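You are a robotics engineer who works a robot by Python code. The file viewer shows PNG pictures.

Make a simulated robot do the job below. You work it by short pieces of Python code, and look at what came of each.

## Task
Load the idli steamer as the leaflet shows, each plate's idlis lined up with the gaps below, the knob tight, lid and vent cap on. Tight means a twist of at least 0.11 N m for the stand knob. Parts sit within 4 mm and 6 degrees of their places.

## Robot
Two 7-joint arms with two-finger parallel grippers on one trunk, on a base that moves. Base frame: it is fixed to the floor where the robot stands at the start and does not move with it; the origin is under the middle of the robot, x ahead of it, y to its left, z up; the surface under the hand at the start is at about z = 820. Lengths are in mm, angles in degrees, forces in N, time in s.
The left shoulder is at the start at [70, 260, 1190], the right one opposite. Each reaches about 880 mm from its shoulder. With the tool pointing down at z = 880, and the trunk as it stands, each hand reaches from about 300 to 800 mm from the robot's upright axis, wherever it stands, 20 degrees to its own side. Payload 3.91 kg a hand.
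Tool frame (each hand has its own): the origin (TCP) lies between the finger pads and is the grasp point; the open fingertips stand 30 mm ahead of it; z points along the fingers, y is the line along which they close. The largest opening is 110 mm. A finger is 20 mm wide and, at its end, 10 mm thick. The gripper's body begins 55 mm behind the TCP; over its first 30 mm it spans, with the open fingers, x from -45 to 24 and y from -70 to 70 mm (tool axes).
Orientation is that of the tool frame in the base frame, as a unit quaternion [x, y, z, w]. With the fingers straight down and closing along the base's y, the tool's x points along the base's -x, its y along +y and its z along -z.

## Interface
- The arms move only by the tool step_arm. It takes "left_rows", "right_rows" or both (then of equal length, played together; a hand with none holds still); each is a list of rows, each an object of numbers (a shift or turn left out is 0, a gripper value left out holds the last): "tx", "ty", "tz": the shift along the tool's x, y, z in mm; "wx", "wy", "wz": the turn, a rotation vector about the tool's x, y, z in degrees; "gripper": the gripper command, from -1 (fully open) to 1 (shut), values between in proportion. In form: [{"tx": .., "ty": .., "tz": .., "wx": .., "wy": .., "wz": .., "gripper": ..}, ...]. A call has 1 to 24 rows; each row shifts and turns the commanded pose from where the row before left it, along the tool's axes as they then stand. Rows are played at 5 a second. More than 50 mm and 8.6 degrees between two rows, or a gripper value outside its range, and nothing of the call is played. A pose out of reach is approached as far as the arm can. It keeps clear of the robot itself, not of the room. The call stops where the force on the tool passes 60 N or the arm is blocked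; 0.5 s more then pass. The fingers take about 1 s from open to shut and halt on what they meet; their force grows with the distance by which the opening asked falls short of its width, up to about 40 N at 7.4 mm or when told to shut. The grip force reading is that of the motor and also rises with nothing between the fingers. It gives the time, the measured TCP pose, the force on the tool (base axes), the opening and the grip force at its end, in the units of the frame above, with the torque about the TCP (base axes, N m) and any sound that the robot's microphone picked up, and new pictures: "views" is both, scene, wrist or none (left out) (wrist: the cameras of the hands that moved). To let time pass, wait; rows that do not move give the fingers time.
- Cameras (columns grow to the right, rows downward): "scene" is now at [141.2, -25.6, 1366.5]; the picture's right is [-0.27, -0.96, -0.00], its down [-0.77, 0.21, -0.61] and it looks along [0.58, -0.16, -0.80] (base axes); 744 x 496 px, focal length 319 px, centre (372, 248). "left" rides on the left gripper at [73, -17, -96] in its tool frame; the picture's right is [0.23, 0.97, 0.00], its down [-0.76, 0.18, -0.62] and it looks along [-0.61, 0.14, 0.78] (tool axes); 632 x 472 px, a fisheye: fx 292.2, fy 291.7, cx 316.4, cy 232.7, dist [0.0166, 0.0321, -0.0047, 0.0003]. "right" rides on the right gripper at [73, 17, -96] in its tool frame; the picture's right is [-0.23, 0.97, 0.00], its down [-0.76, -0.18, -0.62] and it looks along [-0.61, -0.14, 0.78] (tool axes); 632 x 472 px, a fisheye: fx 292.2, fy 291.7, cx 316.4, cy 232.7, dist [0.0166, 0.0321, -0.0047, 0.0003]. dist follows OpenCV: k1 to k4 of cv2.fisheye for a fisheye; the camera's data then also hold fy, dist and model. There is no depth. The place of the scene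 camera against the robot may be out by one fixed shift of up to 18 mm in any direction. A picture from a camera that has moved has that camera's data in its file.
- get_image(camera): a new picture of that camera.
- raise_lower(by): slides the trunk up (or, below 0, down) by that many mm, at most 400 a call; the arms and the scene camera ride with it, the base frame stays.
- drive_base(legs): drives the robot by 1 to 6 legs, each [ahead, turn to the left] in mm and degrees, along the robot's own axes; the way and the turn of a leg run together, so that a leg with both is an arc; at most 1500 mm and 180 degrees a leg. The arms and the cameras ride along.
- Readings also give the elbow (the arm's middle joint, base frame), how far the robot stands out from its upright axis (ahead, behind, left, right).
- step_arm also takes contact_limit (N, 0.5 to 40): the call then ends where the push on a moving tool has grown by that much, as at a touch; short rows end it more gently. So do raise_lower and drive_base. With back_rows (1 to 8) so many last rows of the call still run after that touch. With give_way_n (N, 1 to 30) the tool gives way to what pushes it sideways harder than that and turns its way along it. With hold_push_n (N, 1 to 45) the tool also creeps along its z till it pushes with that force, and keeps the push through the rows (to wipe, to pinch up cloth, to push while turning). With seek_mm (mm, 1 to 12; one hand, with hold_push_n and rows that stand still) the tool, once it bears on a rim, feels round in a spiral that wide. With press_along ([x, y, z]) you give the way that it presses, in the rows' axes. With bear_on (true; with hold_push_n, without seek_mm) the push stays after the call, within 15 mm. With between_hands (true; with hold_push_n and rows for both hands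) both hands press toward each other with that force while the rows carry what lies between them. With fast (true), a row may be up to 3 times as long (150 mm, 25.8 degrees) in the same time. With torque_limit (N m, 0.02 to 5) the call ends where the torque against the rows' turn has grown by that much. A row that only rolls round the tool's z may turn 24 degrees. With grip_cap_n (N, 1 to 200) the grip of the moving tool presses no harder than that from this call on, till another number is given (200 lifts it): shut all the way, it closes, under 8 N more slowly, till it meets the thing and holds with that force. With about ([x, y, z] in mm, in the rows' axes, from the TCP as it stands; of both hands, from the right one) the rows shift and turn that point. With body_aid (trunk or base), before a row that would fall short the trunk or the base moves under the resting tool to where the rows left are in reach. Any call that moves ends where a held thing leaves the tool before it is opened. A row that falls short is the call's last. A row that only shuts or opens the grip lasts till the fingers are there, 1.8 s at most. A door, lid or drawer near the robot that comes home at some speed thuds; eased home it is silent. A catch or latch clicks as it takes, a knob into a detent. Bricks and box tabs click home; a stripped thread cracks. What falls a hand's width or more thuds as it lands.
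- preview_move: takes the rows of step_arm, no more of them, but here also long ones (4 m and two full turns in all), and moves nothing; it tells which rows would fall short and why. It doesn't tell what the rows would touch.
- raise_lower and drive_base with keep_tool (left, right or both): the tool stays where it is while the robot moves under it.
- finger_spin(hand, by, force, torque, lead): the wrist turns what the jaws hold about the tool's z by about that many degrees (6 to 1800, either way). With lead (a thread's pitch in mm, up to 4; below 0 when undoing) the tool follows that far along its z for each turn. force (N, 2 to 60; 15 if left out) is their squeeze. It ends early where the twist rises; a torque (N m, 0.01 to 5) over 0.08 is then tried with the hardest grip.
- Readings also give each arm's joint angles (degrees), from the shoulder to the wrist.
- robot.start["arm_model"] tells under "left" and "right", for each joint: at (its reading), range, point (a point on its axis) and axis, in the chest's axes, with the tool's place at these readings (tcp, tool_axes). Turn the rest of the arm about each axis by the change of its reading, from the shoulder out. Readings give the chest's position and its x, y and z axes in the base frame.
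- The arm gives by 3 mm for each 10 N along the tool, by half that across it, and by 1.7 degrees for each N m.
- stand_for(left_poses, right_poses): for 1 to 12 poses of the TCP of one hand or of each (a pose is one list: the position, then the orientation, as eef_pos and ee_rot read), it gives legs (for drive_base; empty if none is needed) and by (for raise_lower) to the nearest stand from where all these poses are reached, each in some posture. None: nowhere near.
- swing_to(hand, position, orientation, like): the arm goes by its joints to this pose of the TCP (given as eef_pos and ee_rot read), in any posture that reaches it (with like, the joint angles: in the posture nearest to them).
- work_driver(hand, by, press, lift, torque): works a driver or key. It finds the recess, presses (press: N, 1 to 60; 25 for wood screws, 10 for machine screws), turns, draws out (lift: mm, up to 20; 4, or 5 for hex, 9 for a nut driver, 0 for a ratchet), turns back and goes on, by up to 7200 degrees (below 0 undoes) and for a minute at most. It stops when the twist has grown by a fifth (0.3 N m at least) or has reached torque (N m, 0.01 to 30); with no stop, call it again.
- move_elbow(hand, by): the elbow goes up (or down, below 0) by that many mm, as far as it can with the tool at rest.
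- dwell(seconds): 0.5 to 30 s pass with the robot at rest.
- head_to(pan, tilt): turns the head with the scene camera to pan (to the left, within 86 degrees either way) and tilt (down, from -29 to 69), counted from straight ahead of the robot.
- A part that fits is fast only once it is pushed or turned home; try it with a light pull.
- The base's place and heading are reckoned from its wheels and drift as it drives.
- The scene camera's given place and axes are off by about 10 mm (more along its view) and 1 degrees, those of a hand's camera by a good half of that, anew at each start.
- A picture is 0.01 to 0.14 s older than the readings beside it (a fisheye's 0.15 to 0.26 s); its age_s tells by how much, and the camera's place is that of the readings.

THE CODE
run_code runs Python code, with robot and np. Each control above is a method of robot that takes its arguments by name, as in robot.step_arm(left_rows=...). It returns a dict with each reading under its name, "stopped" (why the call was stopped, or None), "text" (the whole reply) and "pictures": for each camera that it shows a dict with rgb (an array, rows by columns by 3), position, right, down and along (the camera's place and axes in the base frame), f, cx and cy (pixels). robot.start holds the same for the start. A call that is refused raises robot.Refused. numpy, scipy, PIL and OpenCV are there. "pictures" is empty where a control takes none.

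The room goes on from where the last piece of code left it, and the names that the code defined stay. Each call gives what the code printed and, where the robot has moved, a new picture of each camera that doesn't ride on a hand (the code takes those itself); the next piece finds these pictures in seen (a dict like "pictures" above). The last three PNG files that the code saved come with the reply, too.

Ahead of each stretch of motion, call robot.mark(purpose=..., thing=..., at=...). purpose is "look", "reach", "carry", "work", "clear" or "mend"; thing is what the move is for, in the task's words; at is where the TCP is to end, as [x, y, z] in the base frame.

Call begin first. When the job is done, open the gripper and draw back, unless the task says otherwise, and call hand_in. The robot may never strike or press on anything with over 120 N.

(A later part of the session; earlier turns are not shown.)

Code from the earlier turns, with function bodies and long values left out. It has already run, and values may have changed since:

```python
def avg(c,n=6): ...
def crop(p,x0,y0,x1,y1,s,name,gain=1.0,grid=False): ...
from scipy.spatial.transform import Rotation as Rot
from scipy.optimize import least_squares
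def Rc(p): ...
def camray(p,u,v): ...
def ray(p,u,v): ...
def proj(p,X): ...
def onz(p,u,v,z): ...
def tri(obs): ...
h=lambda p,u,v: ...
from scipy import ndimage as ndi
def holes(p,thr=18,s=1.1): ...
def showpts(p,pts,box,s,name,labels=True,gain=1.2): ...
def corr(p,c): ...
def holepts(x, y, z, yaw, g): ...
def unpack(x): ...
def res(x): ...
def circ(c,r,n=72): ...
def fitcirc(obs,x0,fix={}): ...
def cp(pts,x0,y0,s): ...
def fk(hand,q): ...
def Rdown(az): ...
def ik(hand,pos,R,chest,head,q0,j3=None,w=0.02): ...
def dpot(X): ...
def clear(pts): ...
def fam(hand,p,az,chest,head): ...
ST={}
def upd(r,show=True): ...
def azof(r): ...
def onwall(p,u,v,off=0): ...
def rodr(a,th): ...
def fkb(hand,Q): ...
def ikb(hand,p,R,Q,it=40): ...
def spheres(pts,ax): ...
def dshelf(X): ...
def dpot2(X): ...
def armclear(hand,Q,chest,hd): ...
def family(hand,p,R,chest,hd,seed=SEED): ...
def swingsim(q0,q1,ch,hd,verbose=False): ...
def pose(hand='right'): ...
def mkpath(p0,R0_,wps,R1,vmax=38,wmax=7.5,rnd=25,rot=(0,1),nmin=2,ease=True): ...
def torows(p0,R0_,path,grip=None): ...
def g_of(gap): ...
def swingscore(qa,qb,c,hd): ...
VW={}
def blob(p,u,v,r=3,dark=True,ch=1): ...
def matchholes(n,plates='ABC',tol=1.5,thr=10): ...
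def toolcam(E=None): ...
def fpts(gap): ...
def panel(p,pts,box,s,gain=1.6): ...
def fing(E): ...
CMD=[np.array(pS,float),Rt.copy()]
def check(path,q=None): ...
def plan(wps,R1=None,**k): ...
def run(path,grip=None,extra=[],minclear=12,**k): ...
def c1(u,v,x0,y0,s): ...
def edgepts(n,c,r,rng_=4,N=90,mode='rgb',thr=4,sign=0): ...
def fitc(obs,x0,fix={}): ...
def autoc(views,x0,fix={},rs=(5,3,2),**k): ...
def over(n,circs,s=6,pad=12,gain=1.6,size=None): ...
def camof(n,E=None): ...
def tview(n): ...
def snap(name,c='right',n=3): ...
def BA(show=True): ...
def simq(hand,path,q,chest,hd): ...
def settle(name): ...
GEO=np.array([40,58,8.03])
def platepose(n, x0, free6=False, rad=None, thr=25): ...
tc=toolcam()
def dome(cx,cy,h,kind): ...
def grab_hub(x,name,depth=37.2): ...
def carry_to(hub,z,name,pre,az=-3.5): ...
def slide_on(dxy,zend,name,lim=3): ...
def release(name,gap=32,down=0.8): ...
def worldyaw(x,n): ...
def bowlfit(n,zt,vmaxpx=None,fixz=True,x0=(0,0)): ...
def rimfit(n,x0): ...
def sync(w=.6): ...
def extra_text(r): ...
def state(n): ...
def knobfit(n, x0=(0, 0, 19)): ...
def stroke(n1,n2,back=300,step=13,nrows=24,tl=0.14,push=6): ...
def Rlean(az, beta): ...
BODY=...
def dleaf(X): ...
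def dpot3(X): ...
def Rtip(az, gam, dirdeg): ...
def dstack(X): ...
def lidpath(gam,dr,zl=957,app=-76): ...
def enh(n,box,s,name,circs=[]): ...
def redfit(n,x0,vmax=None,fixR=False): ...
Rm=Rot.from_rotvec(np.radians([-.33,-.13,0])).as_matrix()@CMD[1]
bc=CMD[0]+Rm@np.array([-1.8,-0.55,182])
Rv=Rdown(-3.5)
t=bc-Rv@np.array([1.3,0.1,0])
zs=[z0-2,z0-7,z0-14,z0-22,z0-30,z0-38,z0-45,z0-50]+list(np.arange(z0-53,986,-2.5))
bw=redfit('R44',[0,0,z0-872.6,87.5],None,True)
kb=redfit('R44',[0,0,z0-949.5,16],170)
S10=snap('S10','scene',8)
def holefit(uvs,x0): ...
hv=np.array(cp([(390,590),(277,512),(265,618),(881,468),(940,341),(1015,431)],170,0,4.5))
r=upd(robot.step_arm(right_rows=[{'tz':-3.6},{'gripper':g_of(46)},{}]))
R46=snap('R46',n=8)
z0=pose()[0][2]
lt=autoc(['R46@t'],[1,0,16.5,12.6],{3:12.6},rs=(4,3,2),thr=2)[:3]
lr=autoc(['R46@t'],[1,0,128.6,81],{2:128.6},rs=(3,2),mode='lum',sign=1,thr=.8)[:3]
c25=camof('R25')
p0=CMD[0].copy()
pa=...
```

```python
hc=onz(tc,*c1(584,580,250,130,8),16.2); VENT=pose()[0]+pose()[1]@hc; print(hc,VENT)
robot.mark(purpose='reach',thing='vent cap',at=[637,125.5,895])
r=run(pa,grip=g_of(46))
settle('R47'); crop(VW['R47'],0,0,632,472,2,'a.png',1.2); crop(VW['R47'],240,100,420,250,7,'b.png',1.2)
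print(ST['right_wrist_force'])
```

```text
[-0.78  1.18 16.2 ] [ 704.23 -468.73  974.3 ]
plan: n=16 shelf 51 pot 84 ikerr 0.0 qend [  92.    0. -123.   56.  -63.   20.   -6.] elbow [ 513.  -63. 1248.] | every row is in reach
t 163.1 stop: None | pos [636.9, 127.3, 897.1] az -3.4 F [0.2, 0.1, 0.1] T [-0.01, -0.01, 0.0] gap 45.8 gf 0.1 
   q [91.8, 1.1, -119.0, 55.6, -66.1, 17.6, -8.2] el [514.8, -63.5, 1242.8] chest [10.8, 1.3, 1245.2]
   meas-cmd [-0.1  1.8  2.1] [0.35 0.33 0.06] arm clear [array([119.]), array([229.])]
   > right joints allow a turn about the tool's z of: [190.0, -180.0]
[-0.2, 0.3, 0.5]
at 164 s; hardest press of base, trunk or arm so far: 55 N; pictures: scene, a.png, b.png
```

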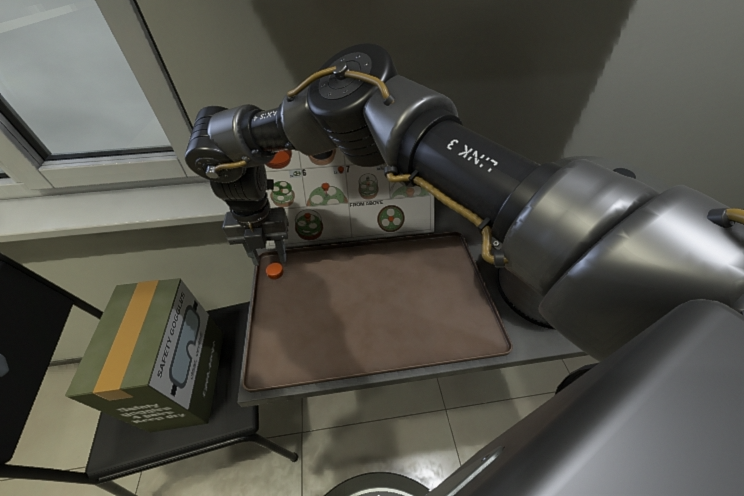

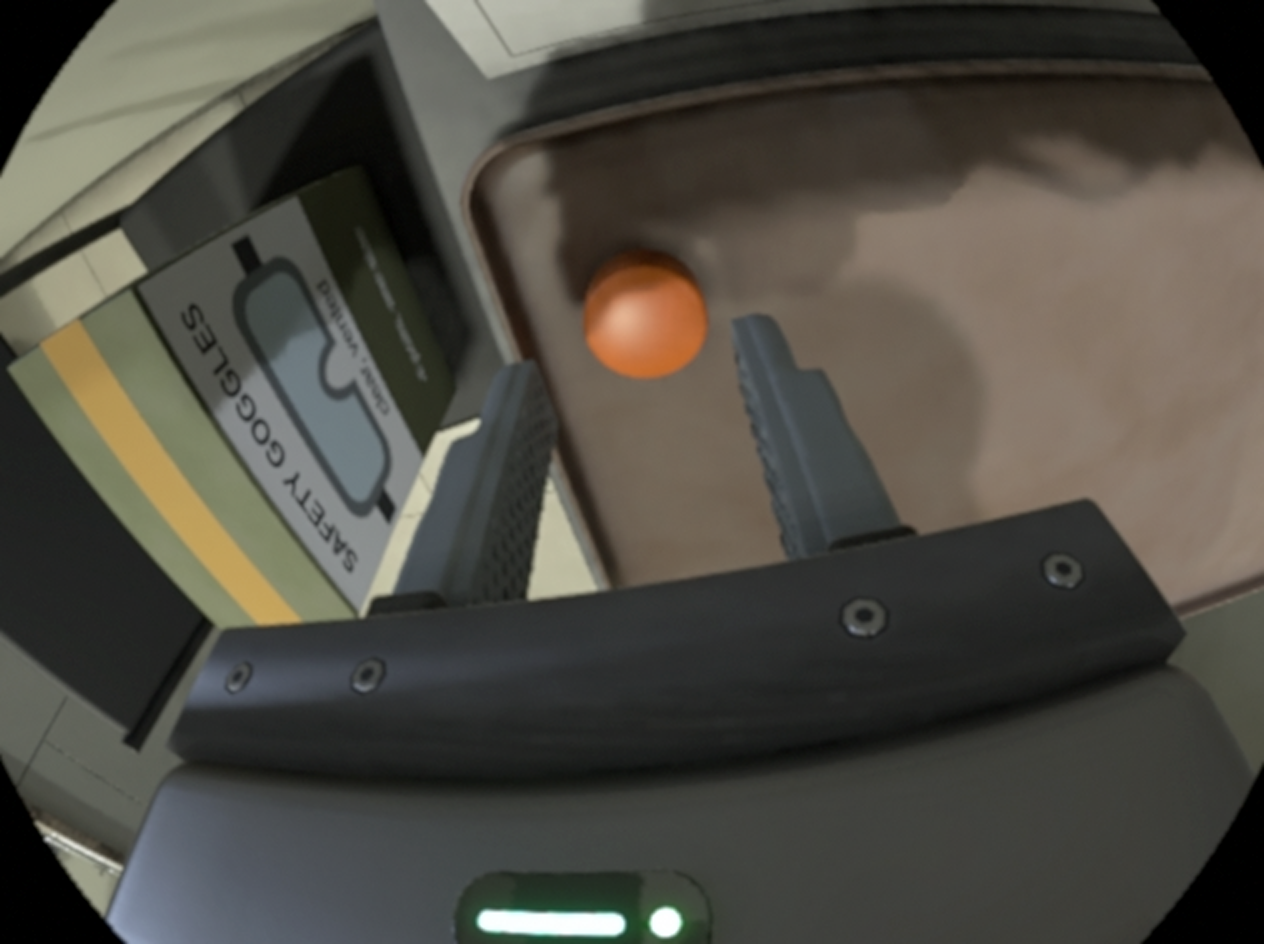

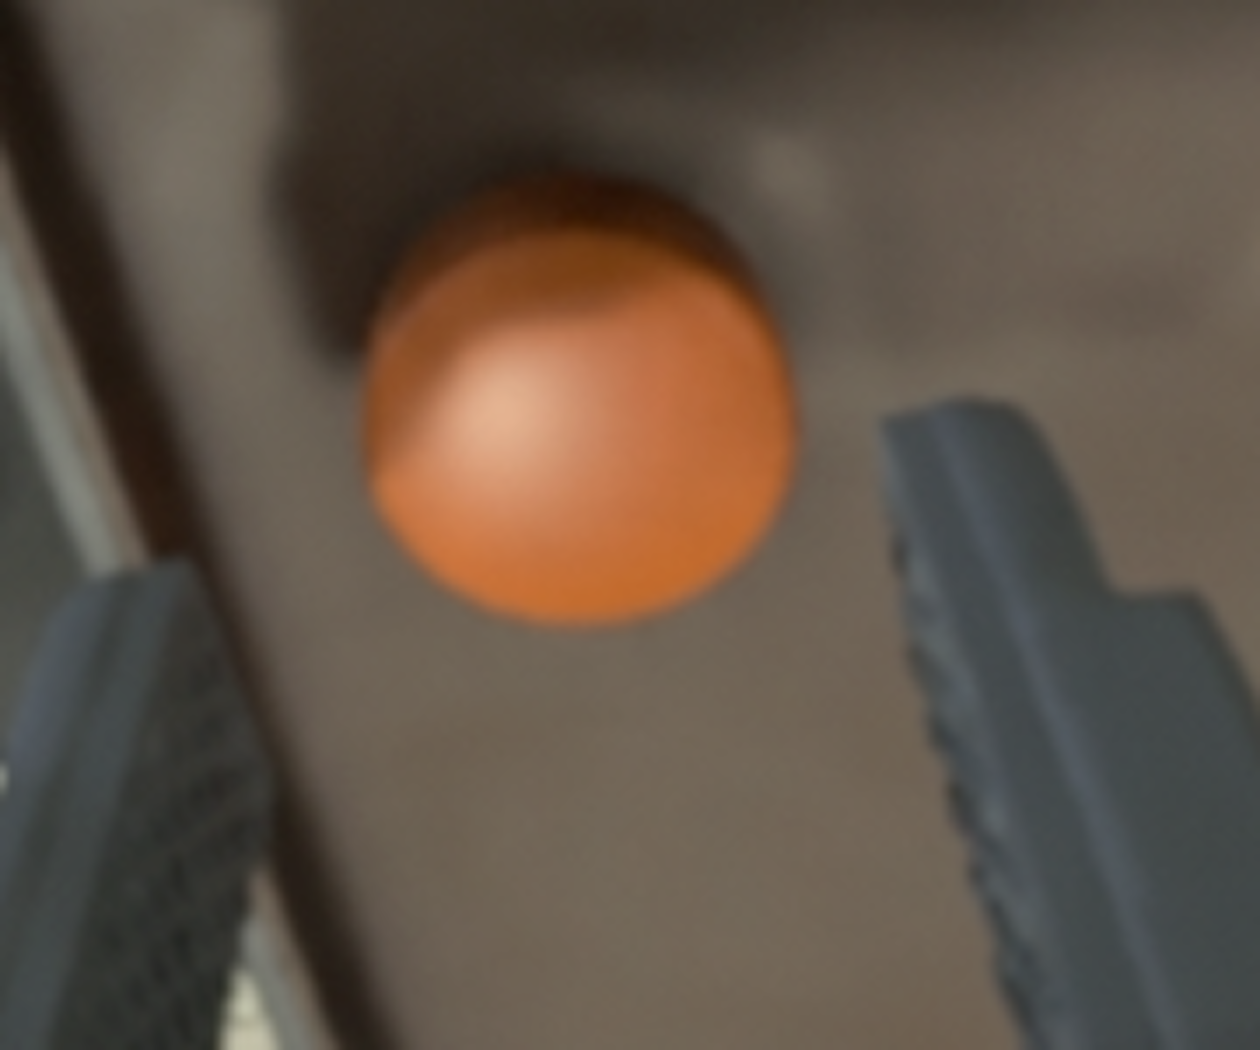

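```python
zt=pose()[0][2]-838.6
cpx=cp([(363,430),(395,320),(470,252),(575,225),(700,258),(770,325),(799,430),(765,535),(680,605),(580,628),(470,600),(390,520)],240,100,7)
xc=fitc([('R47@t',cpx)],[0,0,zt,18],{2:zt}); print(zt,xc)
xc=xc[0]; print('cap bottom near edge',[onz(tc,*c1(572,168,240,100,7),zt+h_) for h_ in(14,16,18)],xc[0]+xc[3])
sync(.7); CMD[1]=Rot.from_rotvec(np.radians([.2,.2,0])).as_matrix()@CMD[1]
tgt=CMD[0]+CMD[1]@np.array([xc[0],xc[1],zt-18.5]); mid=CMD[0]+CMD[1]@np.array([xc[0],xc[1],zt-38])
robot.mark(purpose='reach',thing='vent cap',at=list(tgt))
r=run(plan([mid,tgt],-3.5,vmax=8,rnd=3,ease=False),grip=g_of(45),contact_limit=3)
if not r['stopped']: r=upd(robot.step_arm(right_rows=[{'gripper':1}]))
snap('R48'); crop(VW['R48'],240,110,420,260,7,'b.png',1.3)
```

```text
59.5 (array([-0.74,  1.87, 59.5 , 18.06]), 0.13, 12)
cap bottom near edge [array([17.6 ,  5.38, 73.5 ]), array([17.  ,  5.27, 75.5 ]), array([16.41,  5.16, 77.5 ])] 17.31974134040999
plan: n=6 shelf 127 pot 225 ikerr 0.0 qend [  87.   -0. -121.   51.  -63.   16.  -10.] elbow [ 510.  -59. 1213.] | every row is in reach
t 165.8 stop: None | pos [636.8, 124.3, 856.6] az -3.3 F [0.4, -0.1, 0.6] T [-0.03, 0.0, 0.0] gap 45.8 gf 0.0 
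   q [87.4, 0.3, -120.5, 52.3, -63.2, 16.1, -9.5] el [510.1, -63.6, 1211.7] chest [10.6, 1.8, 1245.2]
   meas-cmd [1.14 0.27 0.43] [0.35 0.22 0.18] arm clear [array([148.]), array([224.])]
   > right joints allow a turn about the tool's z of: [200.0, -180.0]
t 166.6 stop: None | pos [636.4, 123.2, 856.7] az -3.3 F [0.5, -0.6, 0.3] T [-0.06, -0.01, 0.0] gap 34.4 gf 39.8 
   q [87.5, 0.4, -120.4, 52.5, -63.2, 16.1, -9.5] el [513.4, -63.7, 1215.3] chest [10.6, 1.8, 1245.2]
at 167 s; hardest press of base, trunk or arm so far: 55 N; pictures: scene, b.png
```

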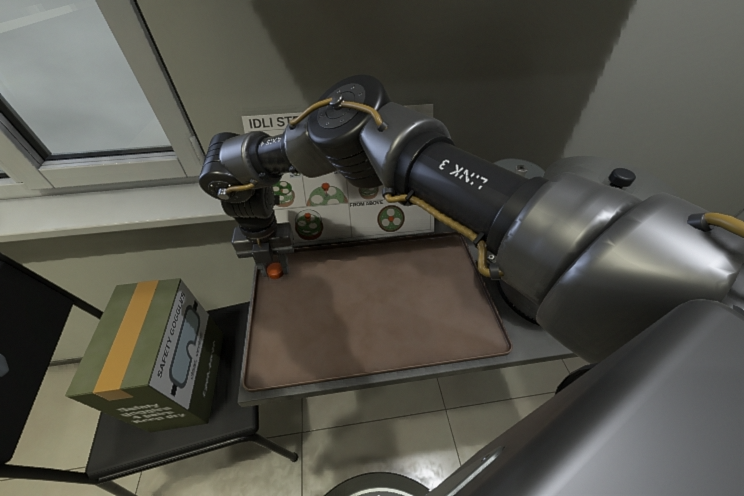

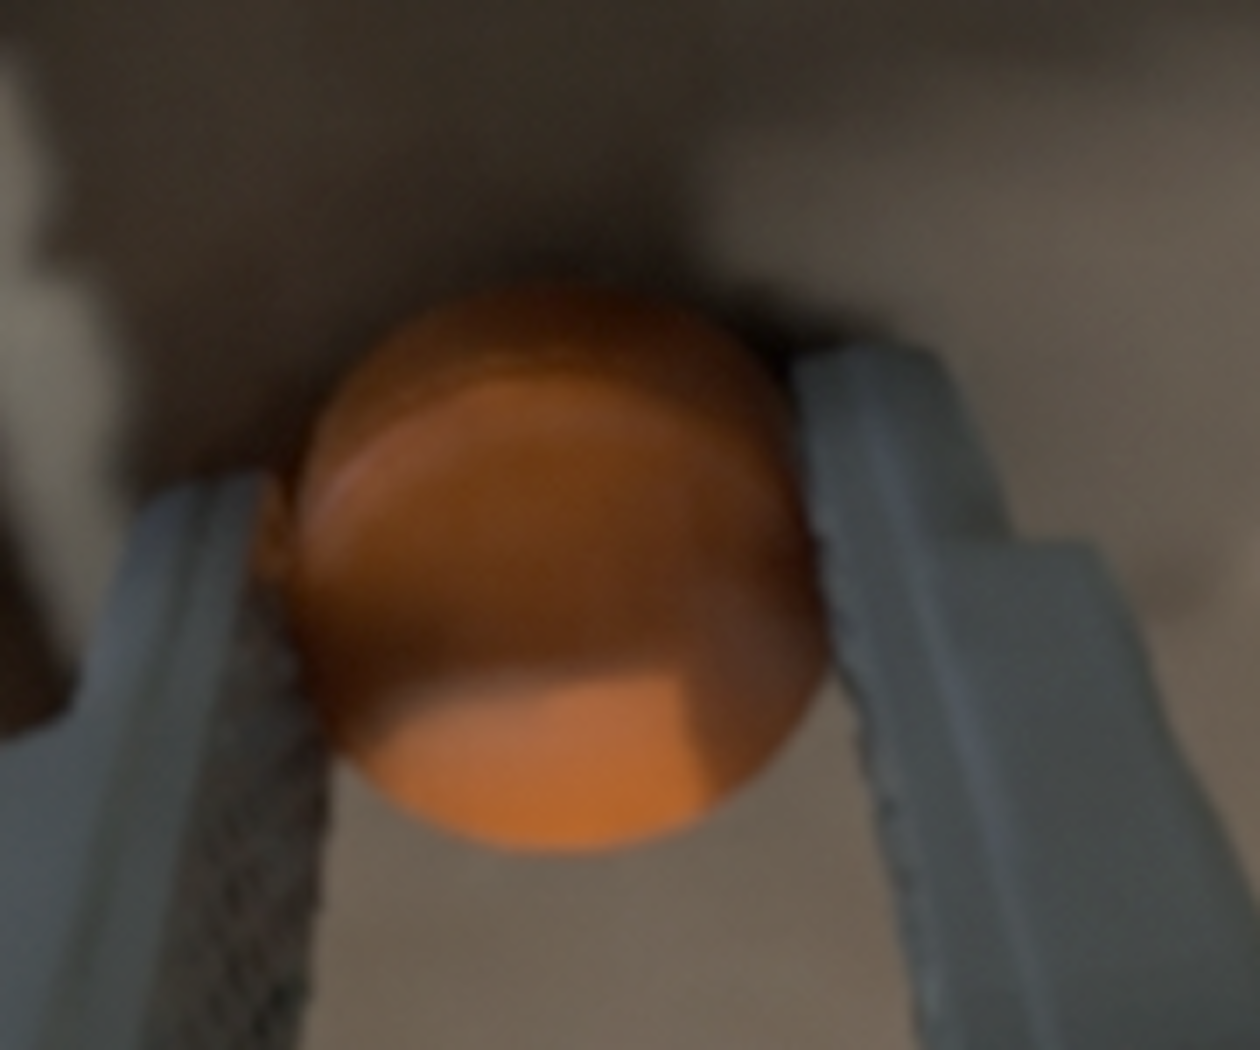

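```python
cpx=cp([(290,590),(330,470),(440,380),(550,355),(690,395),(790,490),(830,640),(790,735),(690,820),(565,855),(430,820),(335,740)],240,110,7)
CP=fitc([('R48@t',cpx)],[0,0,18,18],{2:17.9})[0]; print(CP,fitc([('R48@t',cpx)],[0,0,18,18],{3:18.05}))
sync(.6); CMD[1]=Rot.from_rotvec(np.radians([.15,.1,0])).as_matrix()@CMD[1]; p0=CMD[0].copy()
Rv=Rdown(-3.5); t=np.array([705.4,-468.7,0])-Rv@np.array([CP[0],CP[1],0]); t[2]=1019
robot.mark(purpose='carry',thing='vent cap',at=list(t))
pa=plan([(p0[0],p0[1],895),(626,40,925),(625,-190,955),(658,-330,1015),(t[0]-7,t[1]+24,1023),t],-3.5,vmax=46,rnd=16)
r=run(pa)
settle('R49'); R49=snap('R49',n=10); z0=pose()[0][2]; enh('R49',(170,0,470,280),4.5,'a.png'); crop(R49,240,110,420,260,7,'b.png',1.3)
```

```text
[ 0.32 -0.09 17.9  18.03] (array([ 0.31, -0.1 , 17.91, 18.05]), 0.44, 12)
plan: n=16 shelf 52 pot 87 ikerr 0.2 qend [ 114.   59. -136.   54.  -77.   24.  -73.] elbow [ 466. -441. 1315.] | every row is in reach
t 170.2 stop: None | pos [702.3, -469.9, 1021.3] az -3.4 F [0.7, 0.2, -0.1] T [-0.04, 0.02, 0.01] gap 34.4 gf 40.2 
   q [115.8, 59.9, -136.3, 55.4, -77.5, 23.7, -73.1] el [461.7, -445.2, 1315.6] chest [11.8, 1.0, 1245.0]
   meas-cmd [-2.78 -1.13  2.3 ] [-0.11  0.    0.06] arm clear [array([56.]), array([99.])]
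   > right joints allow a turn about the tool's z of: [250.0, -100.0]
at 171 s; hardest press of base, trunk or arm so far: 55 N; pictures: scene, a.png, b.png
```

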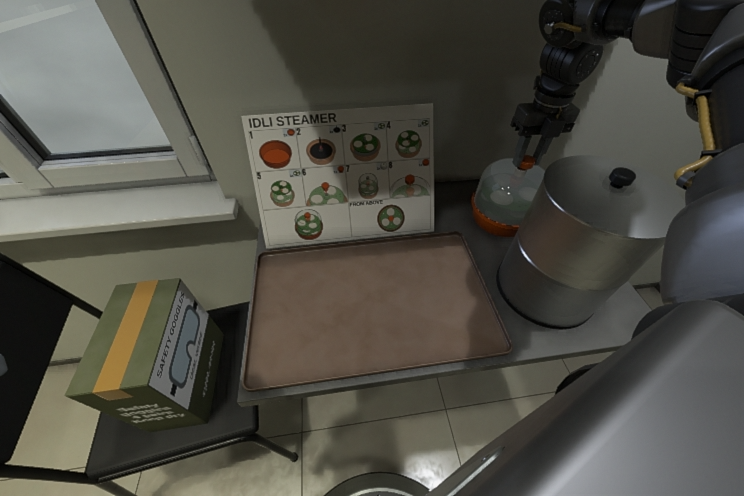

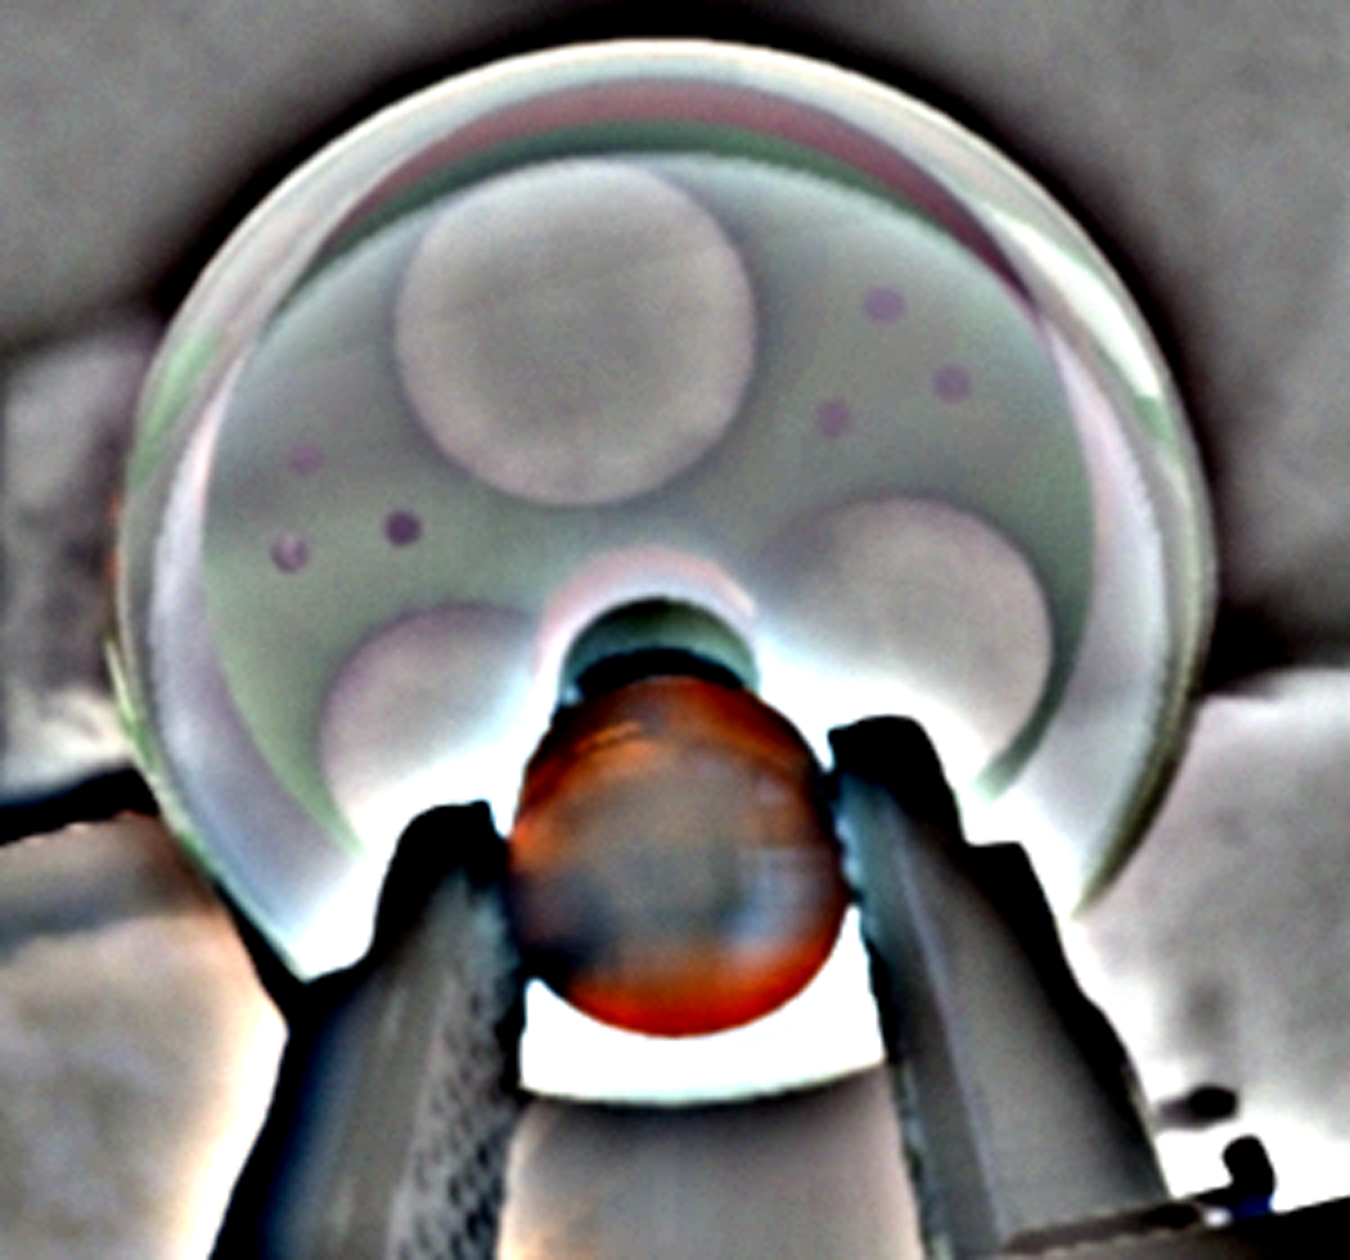

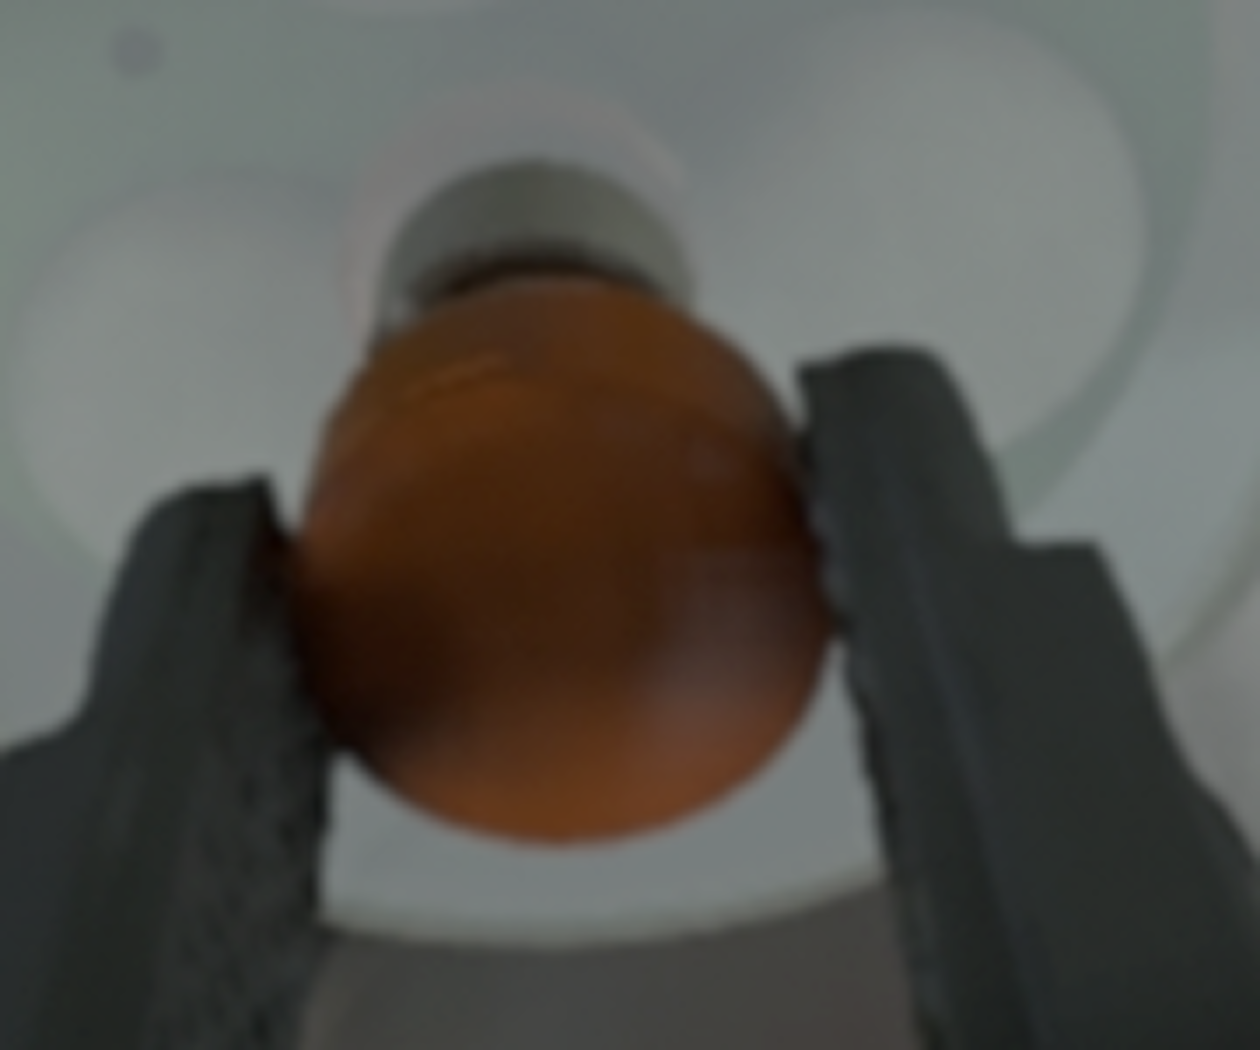

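```python
pl49=holefit(np.array(cp([(402,528),(303,458),(289,552),(833,417),(884,303),(952,383)],170,0,4.5)),[3,-2,111,58.6]); print('plate',pl49)
zt=pl49[0][2]-81.8+16.6+18
print('R46 foot',fitc([('R46@t',cp([(362,430),(400,315),(480,250),(580,226),(690,252),(765,325),(795,420)],250,130,8))],[0,0,34.2,13],{2:34.2}))
print('R49 foot',zt,fitc([('R49@t',cp([(378,320),(385,260),(420,200),(480,167),(540,158),(620,178),(675,230),(696,300)],240,110,7))],[0,0,zt,13],{2:zt}))
print('lid rim',autoc(['R49@t'],[3,-1,zt+94,81],{2:zt+94},rs=(4,3,2),mode='lum',sign=1,thr=.8)[:3])
print('cap',fitc([('R49@t',cp([(292,590),(830,640),(790,730),(690,815),(565,848),(430,815),(335,735)],240,110,7))],[0,0,18,18],{2:18.2,3:18.05}))
```

```text
plate (array([  3.66,  -3.37, 109.45,  58.56]), np.float64(0.13))
R46 foot (array([-0.64,  1.15, 34.2 , 13.47]), 0.1, 7)
R49 foot 62.24981849415159 (array([ 4.01, -0.79, 62.25, 13.1 ]), 0.05, 8)
lid rim (array([  4.36,  -1.15, 156.25,  80.81]), 0.24, 35)
cap (array([ 0.21,  0.13, 18.2 , 18.05]), 0.47, 7)
at 171 s; hardest press of base, trunk or arm so far: 55 N; pictures: none, as the robot has not moved
```

```python
print(CMD)
print(pose())
print(ST.keys() if isinstance(ST,dict) else ST)
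snap('R50')
from PIL import Image
Image.fromarray(VW['R50']['rgb']).resize((1264,944),Image.LANCZOS).save('r50.png')
```

```text
[array([ 705.08, -468.77, 1019.  ]), array([[ 1.  , -0.06,  0.  ],
       [-0.06, -1.  , -0.  ],
       [ 0.  ,  0.  , -1.  ]])]
(array([ 702.4, -469.5, 1021.3]), array([[ 1.  , -0.06,  0.  ],
       [-0.06, -1.  , -0.  ],
       [ 0.  ,  0.  , -1.  ]]))
dict_keys(['stopped', 'text', 'clock', 'left_eef_pos', 'left_ee_rot', 'left_wrist_force', 'left_ft_torque', 'left_finger_gap', 'left_grip_force', 'left_joint angles', 'left_elbow', 'right_eef_pos', 'right_ee_rot', 'right_wrist_force', 'right_ft_torque', 'right_finger_gap', 'right_grip_force', 'right_joint angles', 'right_elbow', 'the left wrist leant on something, up to 61 N', 'trunk travel left (down, up)', 'robot x, y, heading', 'stands out', 'chest position', 'chest axes', 'head pan, tilt', 'hardest press of base, trunk or arm so far', 'stops so far', 'the left wrist leant on something, up to 24 N', 'stopped in leg 1', 'the left wrist leant on something, up to 5 N', 'the left wrist leant on something, up to 6 N', "left joints allow a turn about the tool's z of", "right joints allow a turn about the tool's z of", 'left_mean force', 'right_mean force', 'stopped in row 5 (right hand)', 'stopped in row 20 (right hand)', 'stopped in row 15 (right hand)', 'stopped in row 13 (right hand)', 'stopped in row 9 (right hand)', 'stopped in row 12 (right hand)'])
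at 171 s; hardest press of base, trunk or arm so far: 55 N; pictures: r50.png
```

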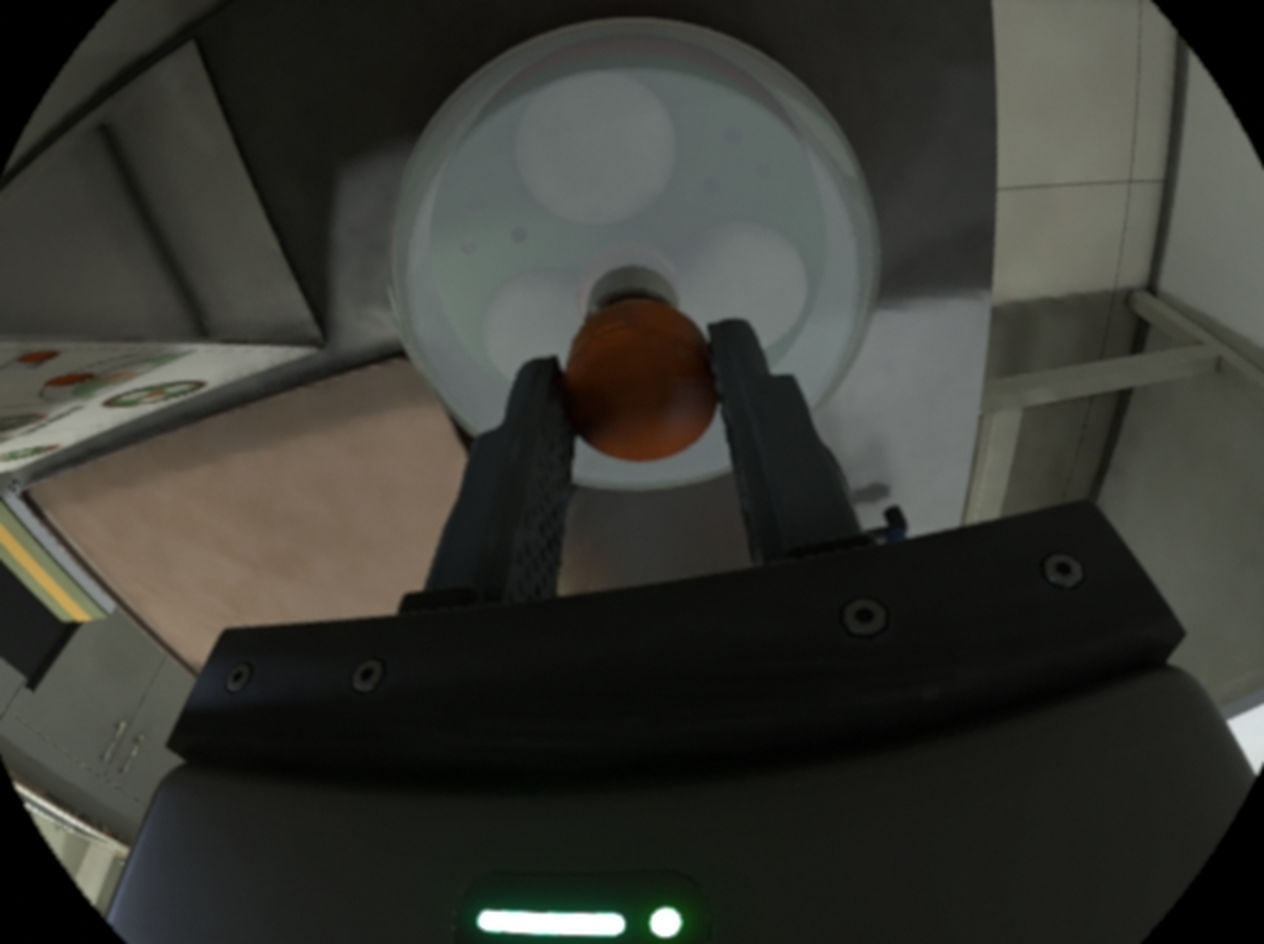

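```python
sync(.8)
p,R=pose()
d=R@np.array([3.3,-0.9,0])
tgt=CMD[0]+d; tgt[2]=CMD[0][2]-7
print(tgt)
robot.mark(purpose='carry',thing='vent cap',at=[float(tgt[0]),float(tgt[1]),996.])
path=[(CMD[0]+(tgt-CMD[0])*s,CMD[1].copy()) for s in (0.35,0.75,1.0)]
r=run(path,contact_limit=4)
settle('R51')
print(pose())
crop(VW['R51'],250,100,390,250,7,'a.png',gain=1.5)
crop(VW['R50'],250,100,390,250,7,'b.png',gain=1.5)
```

```text
[ 706.28 -468.65 1013.84]
plan: n=3 shelf 59 pot 99 ikerr 0.0 qend [ 113.   59. -136.   54.  -76.   25.  -73.] elbow [ 468. -439. 1313.] | every row is in reach
t 171.8 stop: None | pos [704.3, -468.2, 1013.7] az -3.4 F [-0.3, -0.5, 0.8] T [-0.02, 0.0, 0.03] gap 34.4 gf 40.0 
   q [114.3, 59.4, -136.0, 54.6, -76.4, 24.1, -72.8] el [465.9, -442.4, 1310.9] chest [11.6, 1.3, 1245.0]
   meas-cmd [-1.98  0.45 -0.14] [-0.12 -0.11  0.01] arm clear [array([59.]), array([99.])]
   > right joints allow a turn about the tool's z of: [250.0, -100.0]
(array([ 704.5, -468.6, 1013.4]), array([[ 1.  , -0.06,  0.  ],
       [-0.06, -1.  , -0.  ],
       [ 0.  ,  0.  , -1.  ]]))
at 172 s; hardest press of base, trunk or arm so far: 55 N; pictures: scene, a.png, b.png
```

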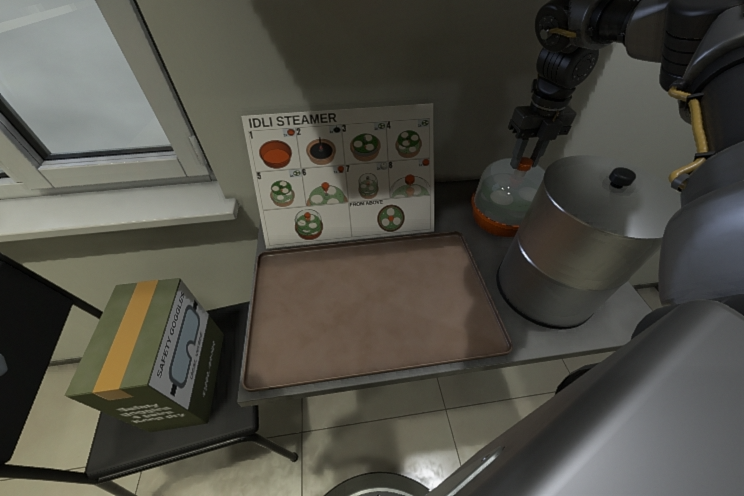

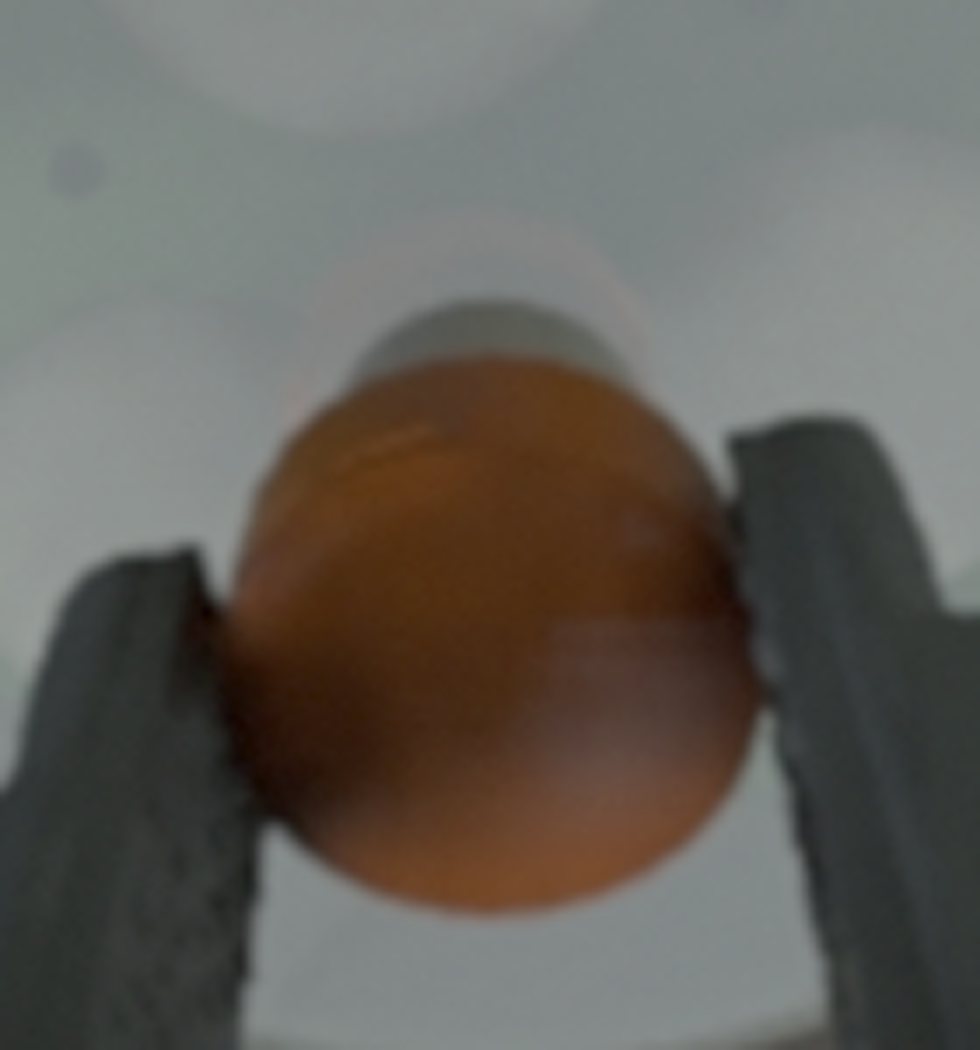

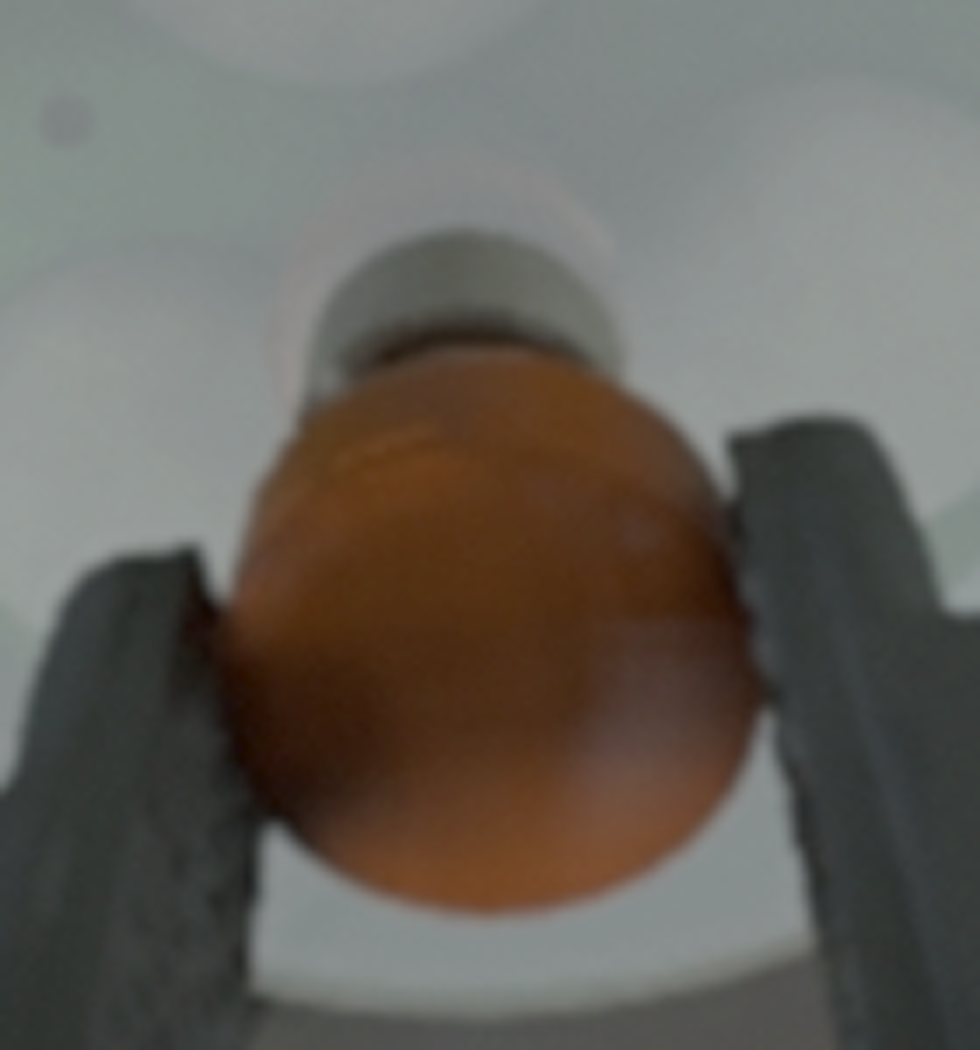

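```python
def arcpts(n,cu,cv,r0,r1,angs):
    im=VW[n]['rgb'].astype(float).mean(2); out=[]
    for a in angs:
        rr=np.arange(r0,r1,.1); u=cu+rr*np.sin(np.radians(a)); v=cv-rr*np.cos(np.radians(a))
        pr=ndi.gaussian_filter1d(ndi.map_coordinates(im,[v,u],order=3),5,order=1)
        i=np.argmax(pr[8:-8])+8; out.append((u[i],v[i]))
    return np.array(out)
A50=arcpts('R50',250+470/7,100+380/7,18,26,np.arange(-70,71,7))
A51=arcpts('R51',250+492/7,100+450/7,18,26,np.arange(-52,53,6))
print(A50.round(1).tolist()); print(A51.round(1).tolist())
```

```text
[[294.6, 146.1], [295.8, 143.4], [297.3, 140.9], [299.4, 138.9], [301.6, 137.0], [304.0, 135.4], [306.5, 134.3], [309.2, 133.5], [311.8, 132.8], [314.4, 132.4], [317.1, 132.4], [319.8, 132.8], [322.4, 133.3], [324.8, 134.3], [327.2, 135.3], [329.5, 136.6], [331.6, 138.2], [333.2, 140.3], [335.3, 142.0], [336.6, 144.4], [337.6, 146.8]]
[[301.8, 149.8], [303.5, 148.1], [305.5, 146.7], [307.5, 145.3], [309.7, 144.3], [311.9, 143.6], [314.1, 142.8], [316.4, 142.4], [318.8, 142.4], [321.0, 142.5], [323.3, 142.5], [325.6, 142.9], [327.8, 143.7], [329.9, 144.5], [332.0, 145.5], [334.0, 146.8], [335.8, 148.2], [337.4, 149.9]]
at 172 s; hardest press of base, trunk or arm so far: 55 N; pictures: none, as the robot has not moved
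```

```python
for nm,A,z in (('R50',A50,1021.3-956.5),('R51',A51,1013.4-956.5)):
    for dz in (0,-1,-2):
        P=np.array([onz(tc,u,v,z+dz) for u,v in A])
        s=least_squares(lambda x:np.linalg.norm(P[:,:2]-x[:2],axis=1)-x[2],[0,0,13]); s2=least_squares(lambda x:np.linalg.norm(P[:,:2]-x[:2],axis=1)-13,[0,0])
        print(nm,round(z+dz,1),s.x.round(2),np.std(s.fun).round(2),s2.x.round(2))
enh('R51',(250,100,390,250),7,'a.png',circs=[(0.3,0,34.5,18),(0.3,0,56,13),(0.3,0,18,18)])
```

```text
R50 64.8 [ 2.71 -1.32 13.34] 0.07 [ 3.11 -1.21]
R50 63.8 [ 3.12 -1.22 13.26] 0.07 [ 3.42 -1.14]
R50 62.8 [ 3.52 -1.11 13.17] 0.07 [ 3.73 -1.06]
R51 56.9 [-0.56  0.1  13.15] 0.04 [-0.39  0.14]
R51 55.9 [-0.11  0.19 13.06] 0.04 [-0.04  0.21]
R51 54.9 [ 0.35  0.29 12.97] 0.04 [0.32 0.28]
at 172 s; hardest press of base, trunk or arm so far: 55 N; pictures: a.png
```

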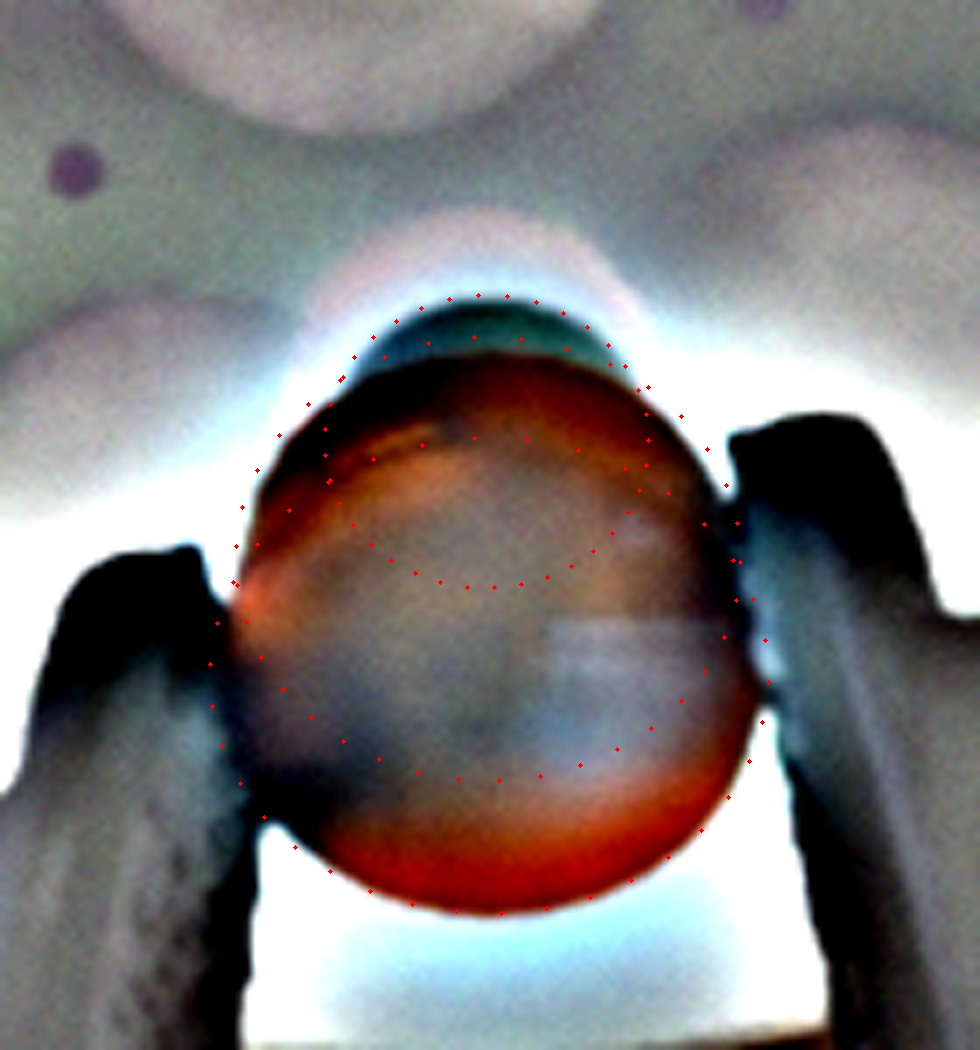

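```python
sync(.8)
robot.mark(purpose='carry',thing='vent cap',at=[704.5,-468.5,995.])
r=upd(robot.step_arm(right_rows=[{'tz':2.5,'tx':-0.05}]*9,contact_limit=4)); extra_text(r)
CMD[:]=pose()
snap('R52')
crop(VW['R52'],250,100,390,250,7,'a.png',gain=1.5)
```

```text
t 174.5 stop: stopped in row 8 (right hand): the force on the tool changed by as much as was asked; the commanded pose now lies on the row's line, as far along as the tool got | pos [705.1, -466.9, 997.7] az -3.6 F [-0.3, -0.6, 1.3] T [0.0, 0.02, 0.02] gap 34.4 gf 39.9 
   q [112.2, 59.8, -135.2, 55.1, -74.6, 23.6, -71.9] el [463.4, -443.2, 1305.5] chest [11.3, 1.3, 1245.0]
   > right joints allow a turn about the tool's z of: [250.0, -100.0]
   > stopped in row 8 (right hand): the force on the tool changed by as much as was asked; the commanded pose now lies on the row's line, as far along as the tool got
at 174 s; hardest press of base, trunk or arm so far: 55 N; pictures: scene, a.png
```

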